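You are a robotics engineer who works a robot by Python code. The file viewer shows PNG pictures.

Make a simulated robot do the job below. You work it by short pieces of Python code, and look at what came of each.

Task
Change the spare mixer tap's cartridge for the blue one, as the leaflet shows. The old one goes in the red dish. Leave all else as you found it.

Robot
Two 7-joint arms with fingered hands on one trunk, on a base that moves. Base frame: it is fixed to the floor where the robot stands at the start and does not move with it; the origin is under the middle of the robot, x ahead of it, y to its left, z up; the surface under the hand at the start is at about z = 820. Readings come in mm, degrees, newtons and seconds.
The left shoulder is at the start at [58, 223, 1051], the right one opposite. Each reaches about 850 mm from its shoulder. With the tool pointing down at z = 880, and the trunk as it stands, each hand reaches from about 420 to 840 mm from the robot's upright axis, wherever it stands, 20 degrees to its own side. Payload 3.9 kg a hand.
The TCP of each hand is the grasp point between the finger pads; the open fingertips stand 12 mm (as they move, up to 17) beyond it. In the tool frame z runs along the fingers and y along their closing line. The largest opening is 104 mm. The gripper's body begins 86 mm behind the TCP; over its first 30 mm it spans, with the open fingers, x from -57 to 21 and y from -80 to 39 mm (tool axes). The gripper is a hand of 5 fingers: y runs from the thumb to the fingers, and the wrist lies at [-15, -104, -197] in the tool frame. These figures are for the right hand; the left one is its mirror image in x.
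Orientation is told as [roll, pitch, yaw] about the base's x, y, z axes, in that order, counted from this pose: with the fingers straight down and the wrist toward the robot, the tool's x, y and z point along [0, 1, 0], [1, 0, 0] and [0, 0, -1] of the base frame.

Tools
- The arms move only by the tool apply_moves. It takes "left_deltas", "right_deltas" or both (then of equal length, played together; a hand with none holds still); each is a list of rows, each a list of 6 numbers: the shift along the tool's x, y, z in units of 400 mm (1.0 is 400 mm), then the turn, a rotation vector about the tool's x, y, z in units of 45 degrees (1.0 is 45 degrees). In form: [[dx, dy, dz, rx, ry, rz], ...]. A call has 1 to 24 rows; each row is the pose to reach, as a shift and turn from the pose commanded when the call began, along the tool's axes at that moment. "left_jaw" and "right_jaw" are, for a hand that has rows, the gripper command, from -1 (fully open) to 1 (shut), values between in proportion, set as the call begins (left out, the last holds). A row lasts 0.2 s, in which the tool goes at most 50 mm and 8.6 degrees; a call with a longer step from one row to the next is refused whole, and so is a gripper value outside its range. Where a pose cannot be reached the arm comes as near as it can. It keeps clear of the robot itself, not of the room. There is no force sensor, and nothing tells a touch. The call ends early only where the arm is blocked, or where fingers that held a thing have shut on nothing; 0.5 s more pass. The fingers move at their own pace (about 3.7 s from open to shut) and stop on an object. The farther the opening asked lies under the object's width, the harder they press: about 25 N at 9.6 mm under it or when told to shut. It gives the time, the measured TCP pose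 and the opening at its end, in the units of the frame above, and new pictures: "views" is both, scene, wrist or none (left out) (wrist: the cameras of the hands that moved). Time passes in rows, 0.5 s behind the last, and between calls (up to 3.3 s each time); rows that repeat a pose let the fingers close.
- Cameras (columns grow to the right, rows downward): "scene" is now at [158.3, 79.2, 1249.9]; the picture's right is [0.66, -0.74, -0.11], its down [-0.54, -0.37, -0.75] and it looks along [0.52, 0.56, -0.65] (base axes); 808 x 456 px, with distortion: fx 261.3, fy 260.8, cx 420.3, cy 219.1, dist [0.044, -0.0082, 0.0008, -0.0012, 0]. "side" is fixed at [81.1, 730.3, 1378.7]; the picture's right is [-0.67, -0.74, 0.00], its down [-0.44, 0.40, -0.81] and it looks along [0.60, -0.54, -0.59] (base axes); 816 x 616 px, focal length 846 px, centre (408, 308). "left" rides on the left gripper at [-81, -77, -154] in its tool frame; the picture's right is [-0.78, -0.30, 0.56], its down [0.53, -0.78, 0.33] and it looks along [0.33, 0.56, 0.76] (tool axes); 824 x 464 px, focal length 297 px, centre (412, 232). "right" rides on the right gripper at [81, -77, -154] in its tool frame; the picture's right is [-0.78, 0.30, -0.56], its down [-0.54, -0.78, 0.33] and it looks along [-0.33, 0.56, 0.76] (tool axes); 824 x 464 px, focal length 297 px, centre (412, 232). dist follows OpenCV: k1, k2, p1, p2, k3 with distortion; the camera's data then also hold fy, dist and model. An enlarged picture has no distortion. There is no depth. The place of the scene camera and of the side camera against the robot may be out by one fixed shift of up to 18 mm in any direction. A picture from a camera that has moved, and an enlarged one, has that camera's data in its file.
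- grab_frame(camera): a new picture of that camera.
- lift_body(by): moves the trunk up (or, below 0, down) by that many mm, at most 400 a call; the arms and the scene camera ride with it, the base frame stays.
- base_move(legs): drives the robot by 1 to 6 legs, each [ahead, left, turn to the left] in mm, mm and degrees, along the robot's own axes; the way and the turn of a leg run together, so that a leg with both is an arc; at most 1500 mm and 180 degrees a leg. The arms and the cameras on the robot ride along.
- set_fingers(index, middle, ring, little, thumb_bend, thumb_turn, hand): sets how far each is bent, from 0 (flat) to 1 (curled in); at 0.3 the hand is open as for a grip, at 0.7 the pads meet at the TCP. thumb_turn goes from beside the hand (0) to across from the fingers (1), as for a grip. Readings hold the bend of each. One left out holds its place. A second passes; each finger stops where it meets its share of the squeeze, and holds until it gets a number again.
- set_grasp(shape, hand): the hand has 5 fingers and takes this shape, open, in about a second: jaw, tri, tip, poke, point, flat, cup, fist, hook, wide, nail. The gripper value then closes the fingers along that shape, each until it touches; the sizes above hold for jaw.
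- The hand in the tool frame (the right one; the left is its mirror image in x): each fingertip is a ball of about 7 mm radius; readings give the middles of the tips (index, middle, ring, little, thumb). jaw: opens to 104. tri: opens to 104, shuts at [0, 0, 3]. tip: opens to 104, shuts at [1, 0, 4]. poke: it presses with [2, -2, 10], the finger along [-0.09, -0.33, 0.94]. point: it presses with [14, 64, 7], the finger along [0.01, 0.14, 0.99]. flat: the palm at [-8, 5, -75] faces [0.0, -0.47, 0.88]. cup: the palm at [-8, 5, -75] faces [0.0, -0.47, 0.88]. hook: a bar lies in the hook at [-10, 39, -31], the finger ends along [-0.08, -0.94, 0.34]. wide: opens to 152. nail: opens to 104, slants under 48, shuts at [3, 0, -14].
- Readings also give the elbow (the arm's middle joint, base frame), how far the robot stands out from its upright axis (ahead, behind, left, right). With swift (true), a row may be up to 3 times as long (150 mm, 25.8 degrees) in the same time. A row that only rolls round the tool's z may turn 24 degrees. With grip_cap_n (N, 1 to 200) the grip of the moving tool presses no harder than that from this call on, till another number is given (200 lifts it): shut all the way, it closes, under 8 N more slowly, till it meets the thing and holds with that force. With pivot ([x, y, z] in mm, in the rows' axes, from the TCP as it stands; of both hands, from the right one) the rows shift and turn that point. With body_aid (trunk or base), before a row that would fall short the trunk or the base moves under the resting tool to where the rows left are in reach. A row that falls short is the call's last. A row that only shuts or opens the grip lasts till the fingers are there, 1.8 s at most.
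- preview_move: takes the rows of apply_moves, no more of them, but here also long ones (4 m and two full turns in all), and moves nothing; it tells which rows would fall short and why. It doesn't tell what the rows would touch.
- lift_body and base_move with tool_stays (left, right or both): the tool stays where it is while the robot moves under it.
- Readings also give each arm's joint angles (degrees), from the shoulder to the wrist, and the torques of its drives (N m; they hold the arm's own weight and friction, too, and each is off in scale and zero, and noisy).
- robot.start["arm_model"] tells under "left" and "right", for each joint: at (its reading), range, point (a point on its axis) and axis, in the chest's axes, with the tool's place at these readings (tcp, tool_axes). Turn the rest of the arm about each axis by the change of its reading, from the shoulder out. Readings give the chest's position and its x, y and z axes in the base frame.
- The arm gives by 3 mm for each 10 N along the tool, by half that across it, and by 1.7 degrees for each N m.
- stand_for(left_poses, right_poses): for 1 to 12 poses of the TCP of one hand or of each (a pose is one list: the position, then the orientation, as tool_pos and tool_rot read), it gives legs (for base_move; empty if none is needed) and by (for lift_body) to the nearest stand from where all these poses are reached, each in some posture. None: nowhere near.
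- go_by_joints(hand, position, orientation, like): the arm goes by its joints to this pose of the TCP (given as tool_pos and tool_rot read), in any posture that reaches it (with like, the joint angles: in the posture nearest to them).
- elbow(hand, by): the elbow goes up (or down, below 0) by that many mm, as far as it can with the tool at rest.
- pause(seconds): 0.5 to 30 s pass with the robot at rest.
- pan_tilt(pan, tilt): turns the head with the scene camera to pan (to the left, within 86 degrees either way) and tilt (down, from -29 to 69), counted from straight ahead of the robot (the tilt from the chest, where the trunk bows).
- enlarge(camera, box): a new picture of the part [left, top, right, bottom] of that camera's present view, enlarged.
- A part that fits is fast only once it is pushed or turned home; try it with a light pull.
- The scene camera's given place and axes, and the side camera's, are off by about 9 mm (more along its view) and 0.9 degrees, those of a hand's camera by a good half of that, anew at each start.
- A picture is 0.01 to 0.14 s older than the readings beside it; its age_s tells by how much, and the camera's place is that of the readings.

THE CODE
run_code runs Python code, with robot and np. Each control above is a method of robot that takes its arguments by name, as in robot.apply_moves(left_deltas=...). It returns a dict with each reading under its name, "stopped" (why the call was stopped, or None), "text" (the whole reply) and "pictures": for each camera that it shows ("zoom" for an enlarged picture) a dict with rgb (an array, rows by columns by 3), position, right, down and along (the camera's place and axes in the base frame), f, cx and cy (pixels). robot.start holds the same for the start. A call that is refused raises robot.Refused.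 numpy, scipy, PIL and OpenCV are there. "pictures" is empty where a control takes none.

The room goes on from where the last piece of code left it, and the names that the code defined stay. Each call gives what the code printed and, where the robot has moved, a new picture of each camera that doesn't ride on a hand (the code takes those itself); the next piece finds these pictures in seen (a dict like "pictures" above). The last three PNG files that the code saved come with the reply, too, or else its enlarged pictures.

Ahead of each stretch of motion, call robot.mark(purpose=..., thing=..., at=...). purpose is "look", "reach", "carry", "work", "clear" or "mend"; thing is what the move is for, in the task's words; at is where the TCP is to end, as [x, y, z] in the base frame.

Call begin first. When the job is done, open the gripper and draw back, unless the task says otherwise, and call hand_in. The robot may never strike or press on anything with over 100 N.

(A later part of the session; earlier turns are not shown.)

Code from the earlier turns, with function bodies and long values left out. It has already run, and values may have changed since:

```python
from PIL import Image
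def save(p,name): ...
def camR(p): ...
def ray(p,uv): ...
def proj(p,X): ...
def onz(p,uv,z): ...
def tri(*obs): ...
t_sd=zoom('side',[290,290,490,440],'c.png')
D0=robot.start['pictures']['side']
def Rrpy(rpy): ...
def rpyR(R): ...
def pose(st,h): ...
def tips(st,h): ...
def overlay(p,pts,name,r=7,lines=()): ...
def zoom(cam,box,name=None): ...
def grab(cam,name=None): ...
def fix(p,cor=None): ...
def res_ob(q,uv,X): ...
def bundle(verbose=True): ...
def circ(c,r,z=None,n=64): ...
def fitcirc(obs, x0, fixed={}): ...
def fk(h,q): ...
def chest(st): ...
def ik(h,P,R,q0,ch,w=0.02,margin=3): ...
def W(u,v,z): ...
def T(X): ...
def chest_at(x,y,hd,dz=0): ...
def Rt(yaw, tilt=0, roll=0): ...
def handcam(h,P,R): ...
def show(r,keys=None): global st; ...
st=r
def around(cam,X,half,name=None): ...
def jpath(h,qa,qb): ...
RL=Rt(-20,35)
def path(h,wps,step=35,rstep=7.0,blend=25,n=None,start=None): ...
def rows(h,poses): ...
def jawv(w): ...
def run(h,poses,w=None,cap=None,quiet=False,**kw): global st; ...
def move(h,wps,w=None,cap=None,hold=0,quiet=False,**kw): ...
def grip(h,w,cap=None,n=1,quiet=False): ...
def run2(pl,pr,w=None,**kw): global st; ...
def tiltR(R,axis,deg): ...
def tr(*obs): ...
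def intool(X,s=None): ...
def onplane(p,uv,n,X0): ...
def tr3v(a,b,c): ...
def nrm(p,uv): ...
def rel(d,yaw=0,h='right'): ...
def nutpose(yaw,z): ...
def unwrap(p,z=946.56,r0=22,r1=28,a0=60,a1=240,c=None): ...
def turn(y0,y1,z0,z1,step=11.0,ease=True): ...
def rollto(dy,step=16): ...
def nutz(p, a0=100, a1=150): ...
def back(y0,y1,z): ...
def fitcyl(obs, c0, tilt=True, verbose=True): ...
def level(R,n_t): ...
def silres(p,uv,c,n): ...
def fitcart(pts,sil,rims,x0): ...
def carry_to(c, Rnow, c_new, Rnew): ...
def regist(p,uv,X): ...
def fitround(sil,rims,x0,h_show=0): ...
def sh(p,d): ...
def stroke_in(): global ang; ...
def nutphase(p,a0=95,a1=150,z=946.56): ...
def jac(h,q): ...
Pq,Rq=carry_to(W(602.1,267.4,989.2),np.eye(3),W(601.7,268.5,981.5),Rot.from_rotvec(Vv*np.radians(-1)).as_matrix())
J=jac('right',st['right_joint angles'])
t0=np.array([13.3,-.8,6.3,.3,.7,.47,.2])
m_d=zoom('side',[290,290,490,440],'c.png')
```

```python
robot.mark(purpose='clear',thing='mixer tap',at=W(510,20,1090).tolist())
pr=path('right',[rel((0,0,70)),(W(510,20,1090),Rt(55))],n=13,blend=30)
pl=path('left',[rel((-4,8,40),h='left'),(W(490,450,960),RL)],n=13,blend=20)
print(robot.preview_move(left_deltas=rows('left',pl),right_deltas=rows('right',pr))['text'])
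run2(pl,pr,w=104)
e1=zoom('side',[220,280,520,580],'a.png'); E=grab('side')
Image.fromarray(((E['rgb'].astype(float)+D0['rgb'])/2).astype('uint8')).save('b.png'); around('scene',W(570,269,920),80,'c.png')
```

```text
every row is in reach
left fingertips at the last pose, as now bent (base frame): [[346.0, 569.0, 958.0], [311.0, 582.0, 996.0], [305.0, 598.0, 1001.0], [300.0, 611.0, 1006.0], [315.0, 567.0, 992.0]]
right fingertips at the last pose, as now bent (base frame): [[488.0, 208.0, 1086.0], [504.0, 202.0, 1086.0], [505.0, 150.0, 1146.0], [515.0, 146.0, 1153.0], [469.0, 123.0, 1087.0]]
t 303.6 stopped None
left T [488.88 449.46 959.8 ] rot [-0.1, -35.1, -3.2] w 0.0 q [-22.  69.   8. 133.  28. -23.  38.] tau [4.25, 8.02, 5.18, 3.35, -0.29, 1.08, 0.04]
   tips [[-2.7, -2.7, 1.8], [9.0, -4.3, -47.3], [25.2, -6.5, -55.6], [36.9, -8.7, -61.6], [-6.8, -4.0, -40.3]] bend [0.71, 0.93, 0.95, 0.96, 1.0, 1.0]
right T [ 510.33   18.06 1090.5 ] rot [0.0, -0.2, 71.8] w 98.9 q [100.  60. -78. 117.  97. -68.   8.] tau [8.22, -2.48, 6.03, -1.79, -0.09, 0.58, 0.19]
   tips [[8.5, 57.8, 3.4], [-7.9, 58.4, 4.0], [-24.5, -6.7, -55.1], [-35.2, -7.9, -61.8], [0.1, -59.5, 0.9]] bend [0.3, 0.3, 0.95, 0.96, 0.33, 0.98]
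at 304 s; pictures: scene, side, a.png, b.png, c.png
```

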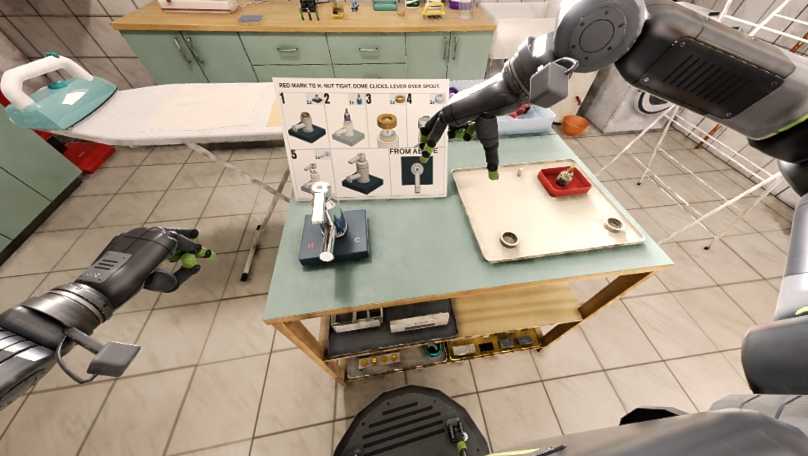

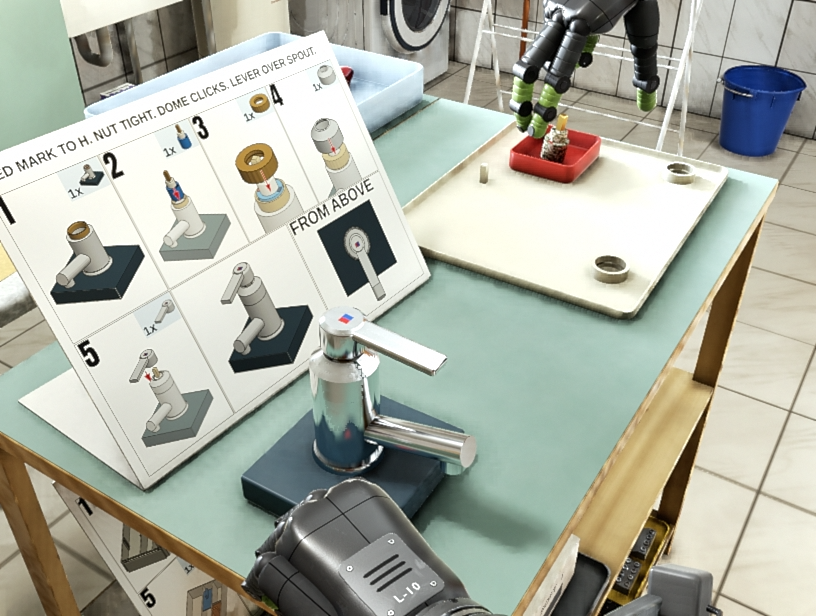

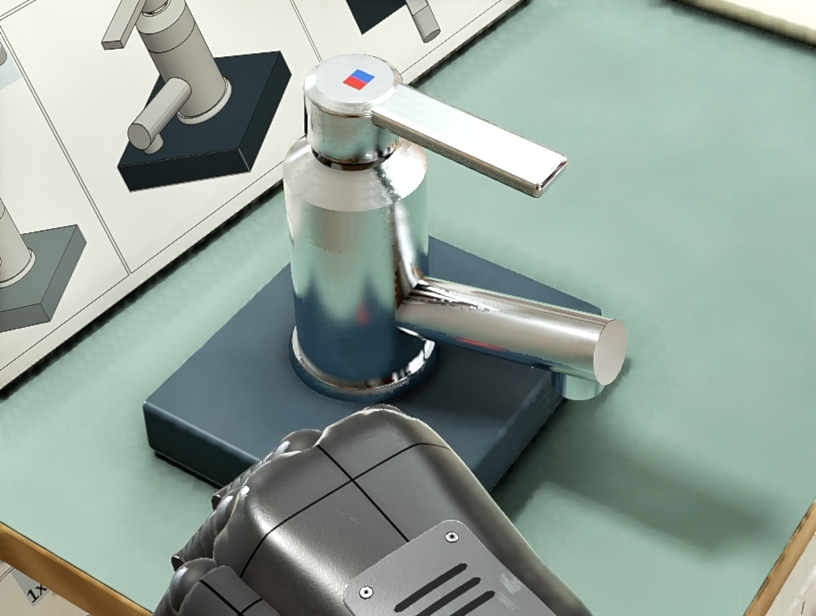

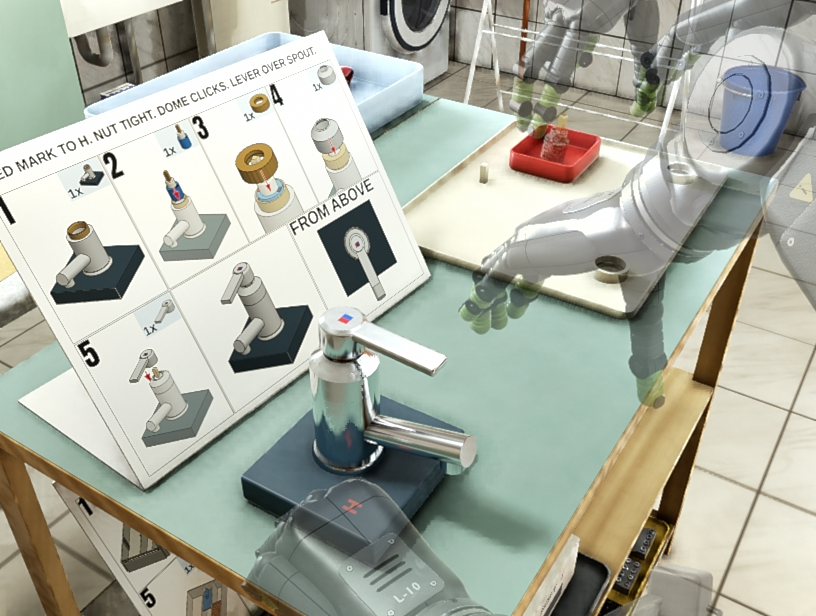

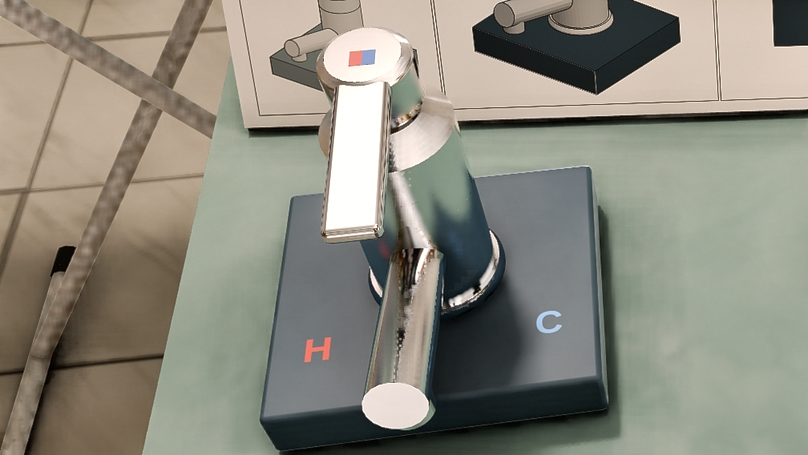

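```python
robot.mark(purpose='clear',thing='mixer tap',at=st['left_tool_pos'])
r=robot.set_grasp(shape='jaw',hand='left'); show(r)
```

```text
t 304.5 stopped None
left T [489.01 449.53 959.7 ] rot [-0.1, -35.1, -3.2] w 97.0 q [-22.  69.   8. 133.  28. -23.  38.] tau [4.13, 8.82, 5.35, 3.69, -0.3, 1.12, 0.07]
   tips [[-5.1, 53.9, 4.3], [10.7, 56.8, 4.0], [27.9, 54.1, 2.9], [42.2, 50.5, -15.0], [-1.1, -55.9, 3.1]] bend [0.34, 0.32, 0.34, 0.39, 0.32, 1.0]
right T [ 510.38   21.38 1091.2 ] rot [0.0, -0.2, 71.8] w 98.9 q [100.  60. -78. 117.  97. -68.   8.] tau [8.09, -2.01, 6.06, -1.58, -0.09, 0.58, 0.2]
   tips [[8.5, 57.8, 3.4], [-7.9, 58.4, 4.0], [-24.5, -6.7, -55.1], [-35.2, -7.9, -61.8], [0.1, -59.5, 0.9]] bend [0.3, 0.3, 0.95, 0.96, 0.33, 0.98]
at 305 s; pictures: scene, side
```

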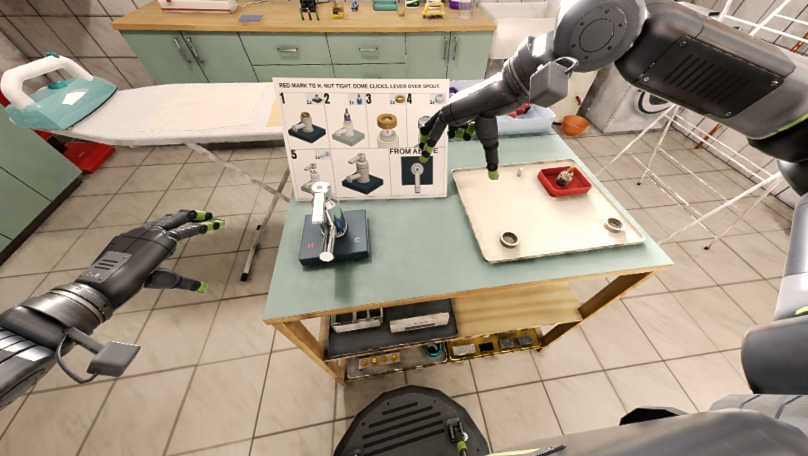

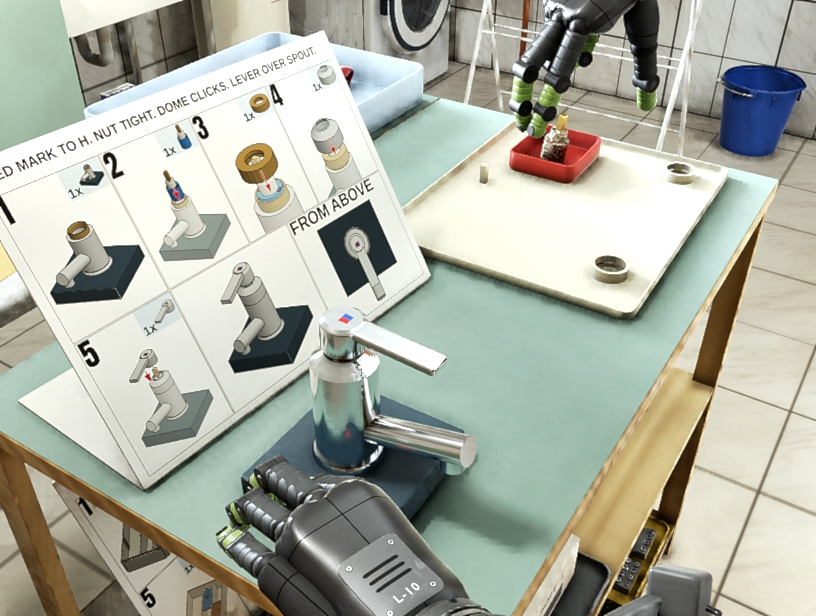

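Request:
hand_in()

```text
Handed in.
```

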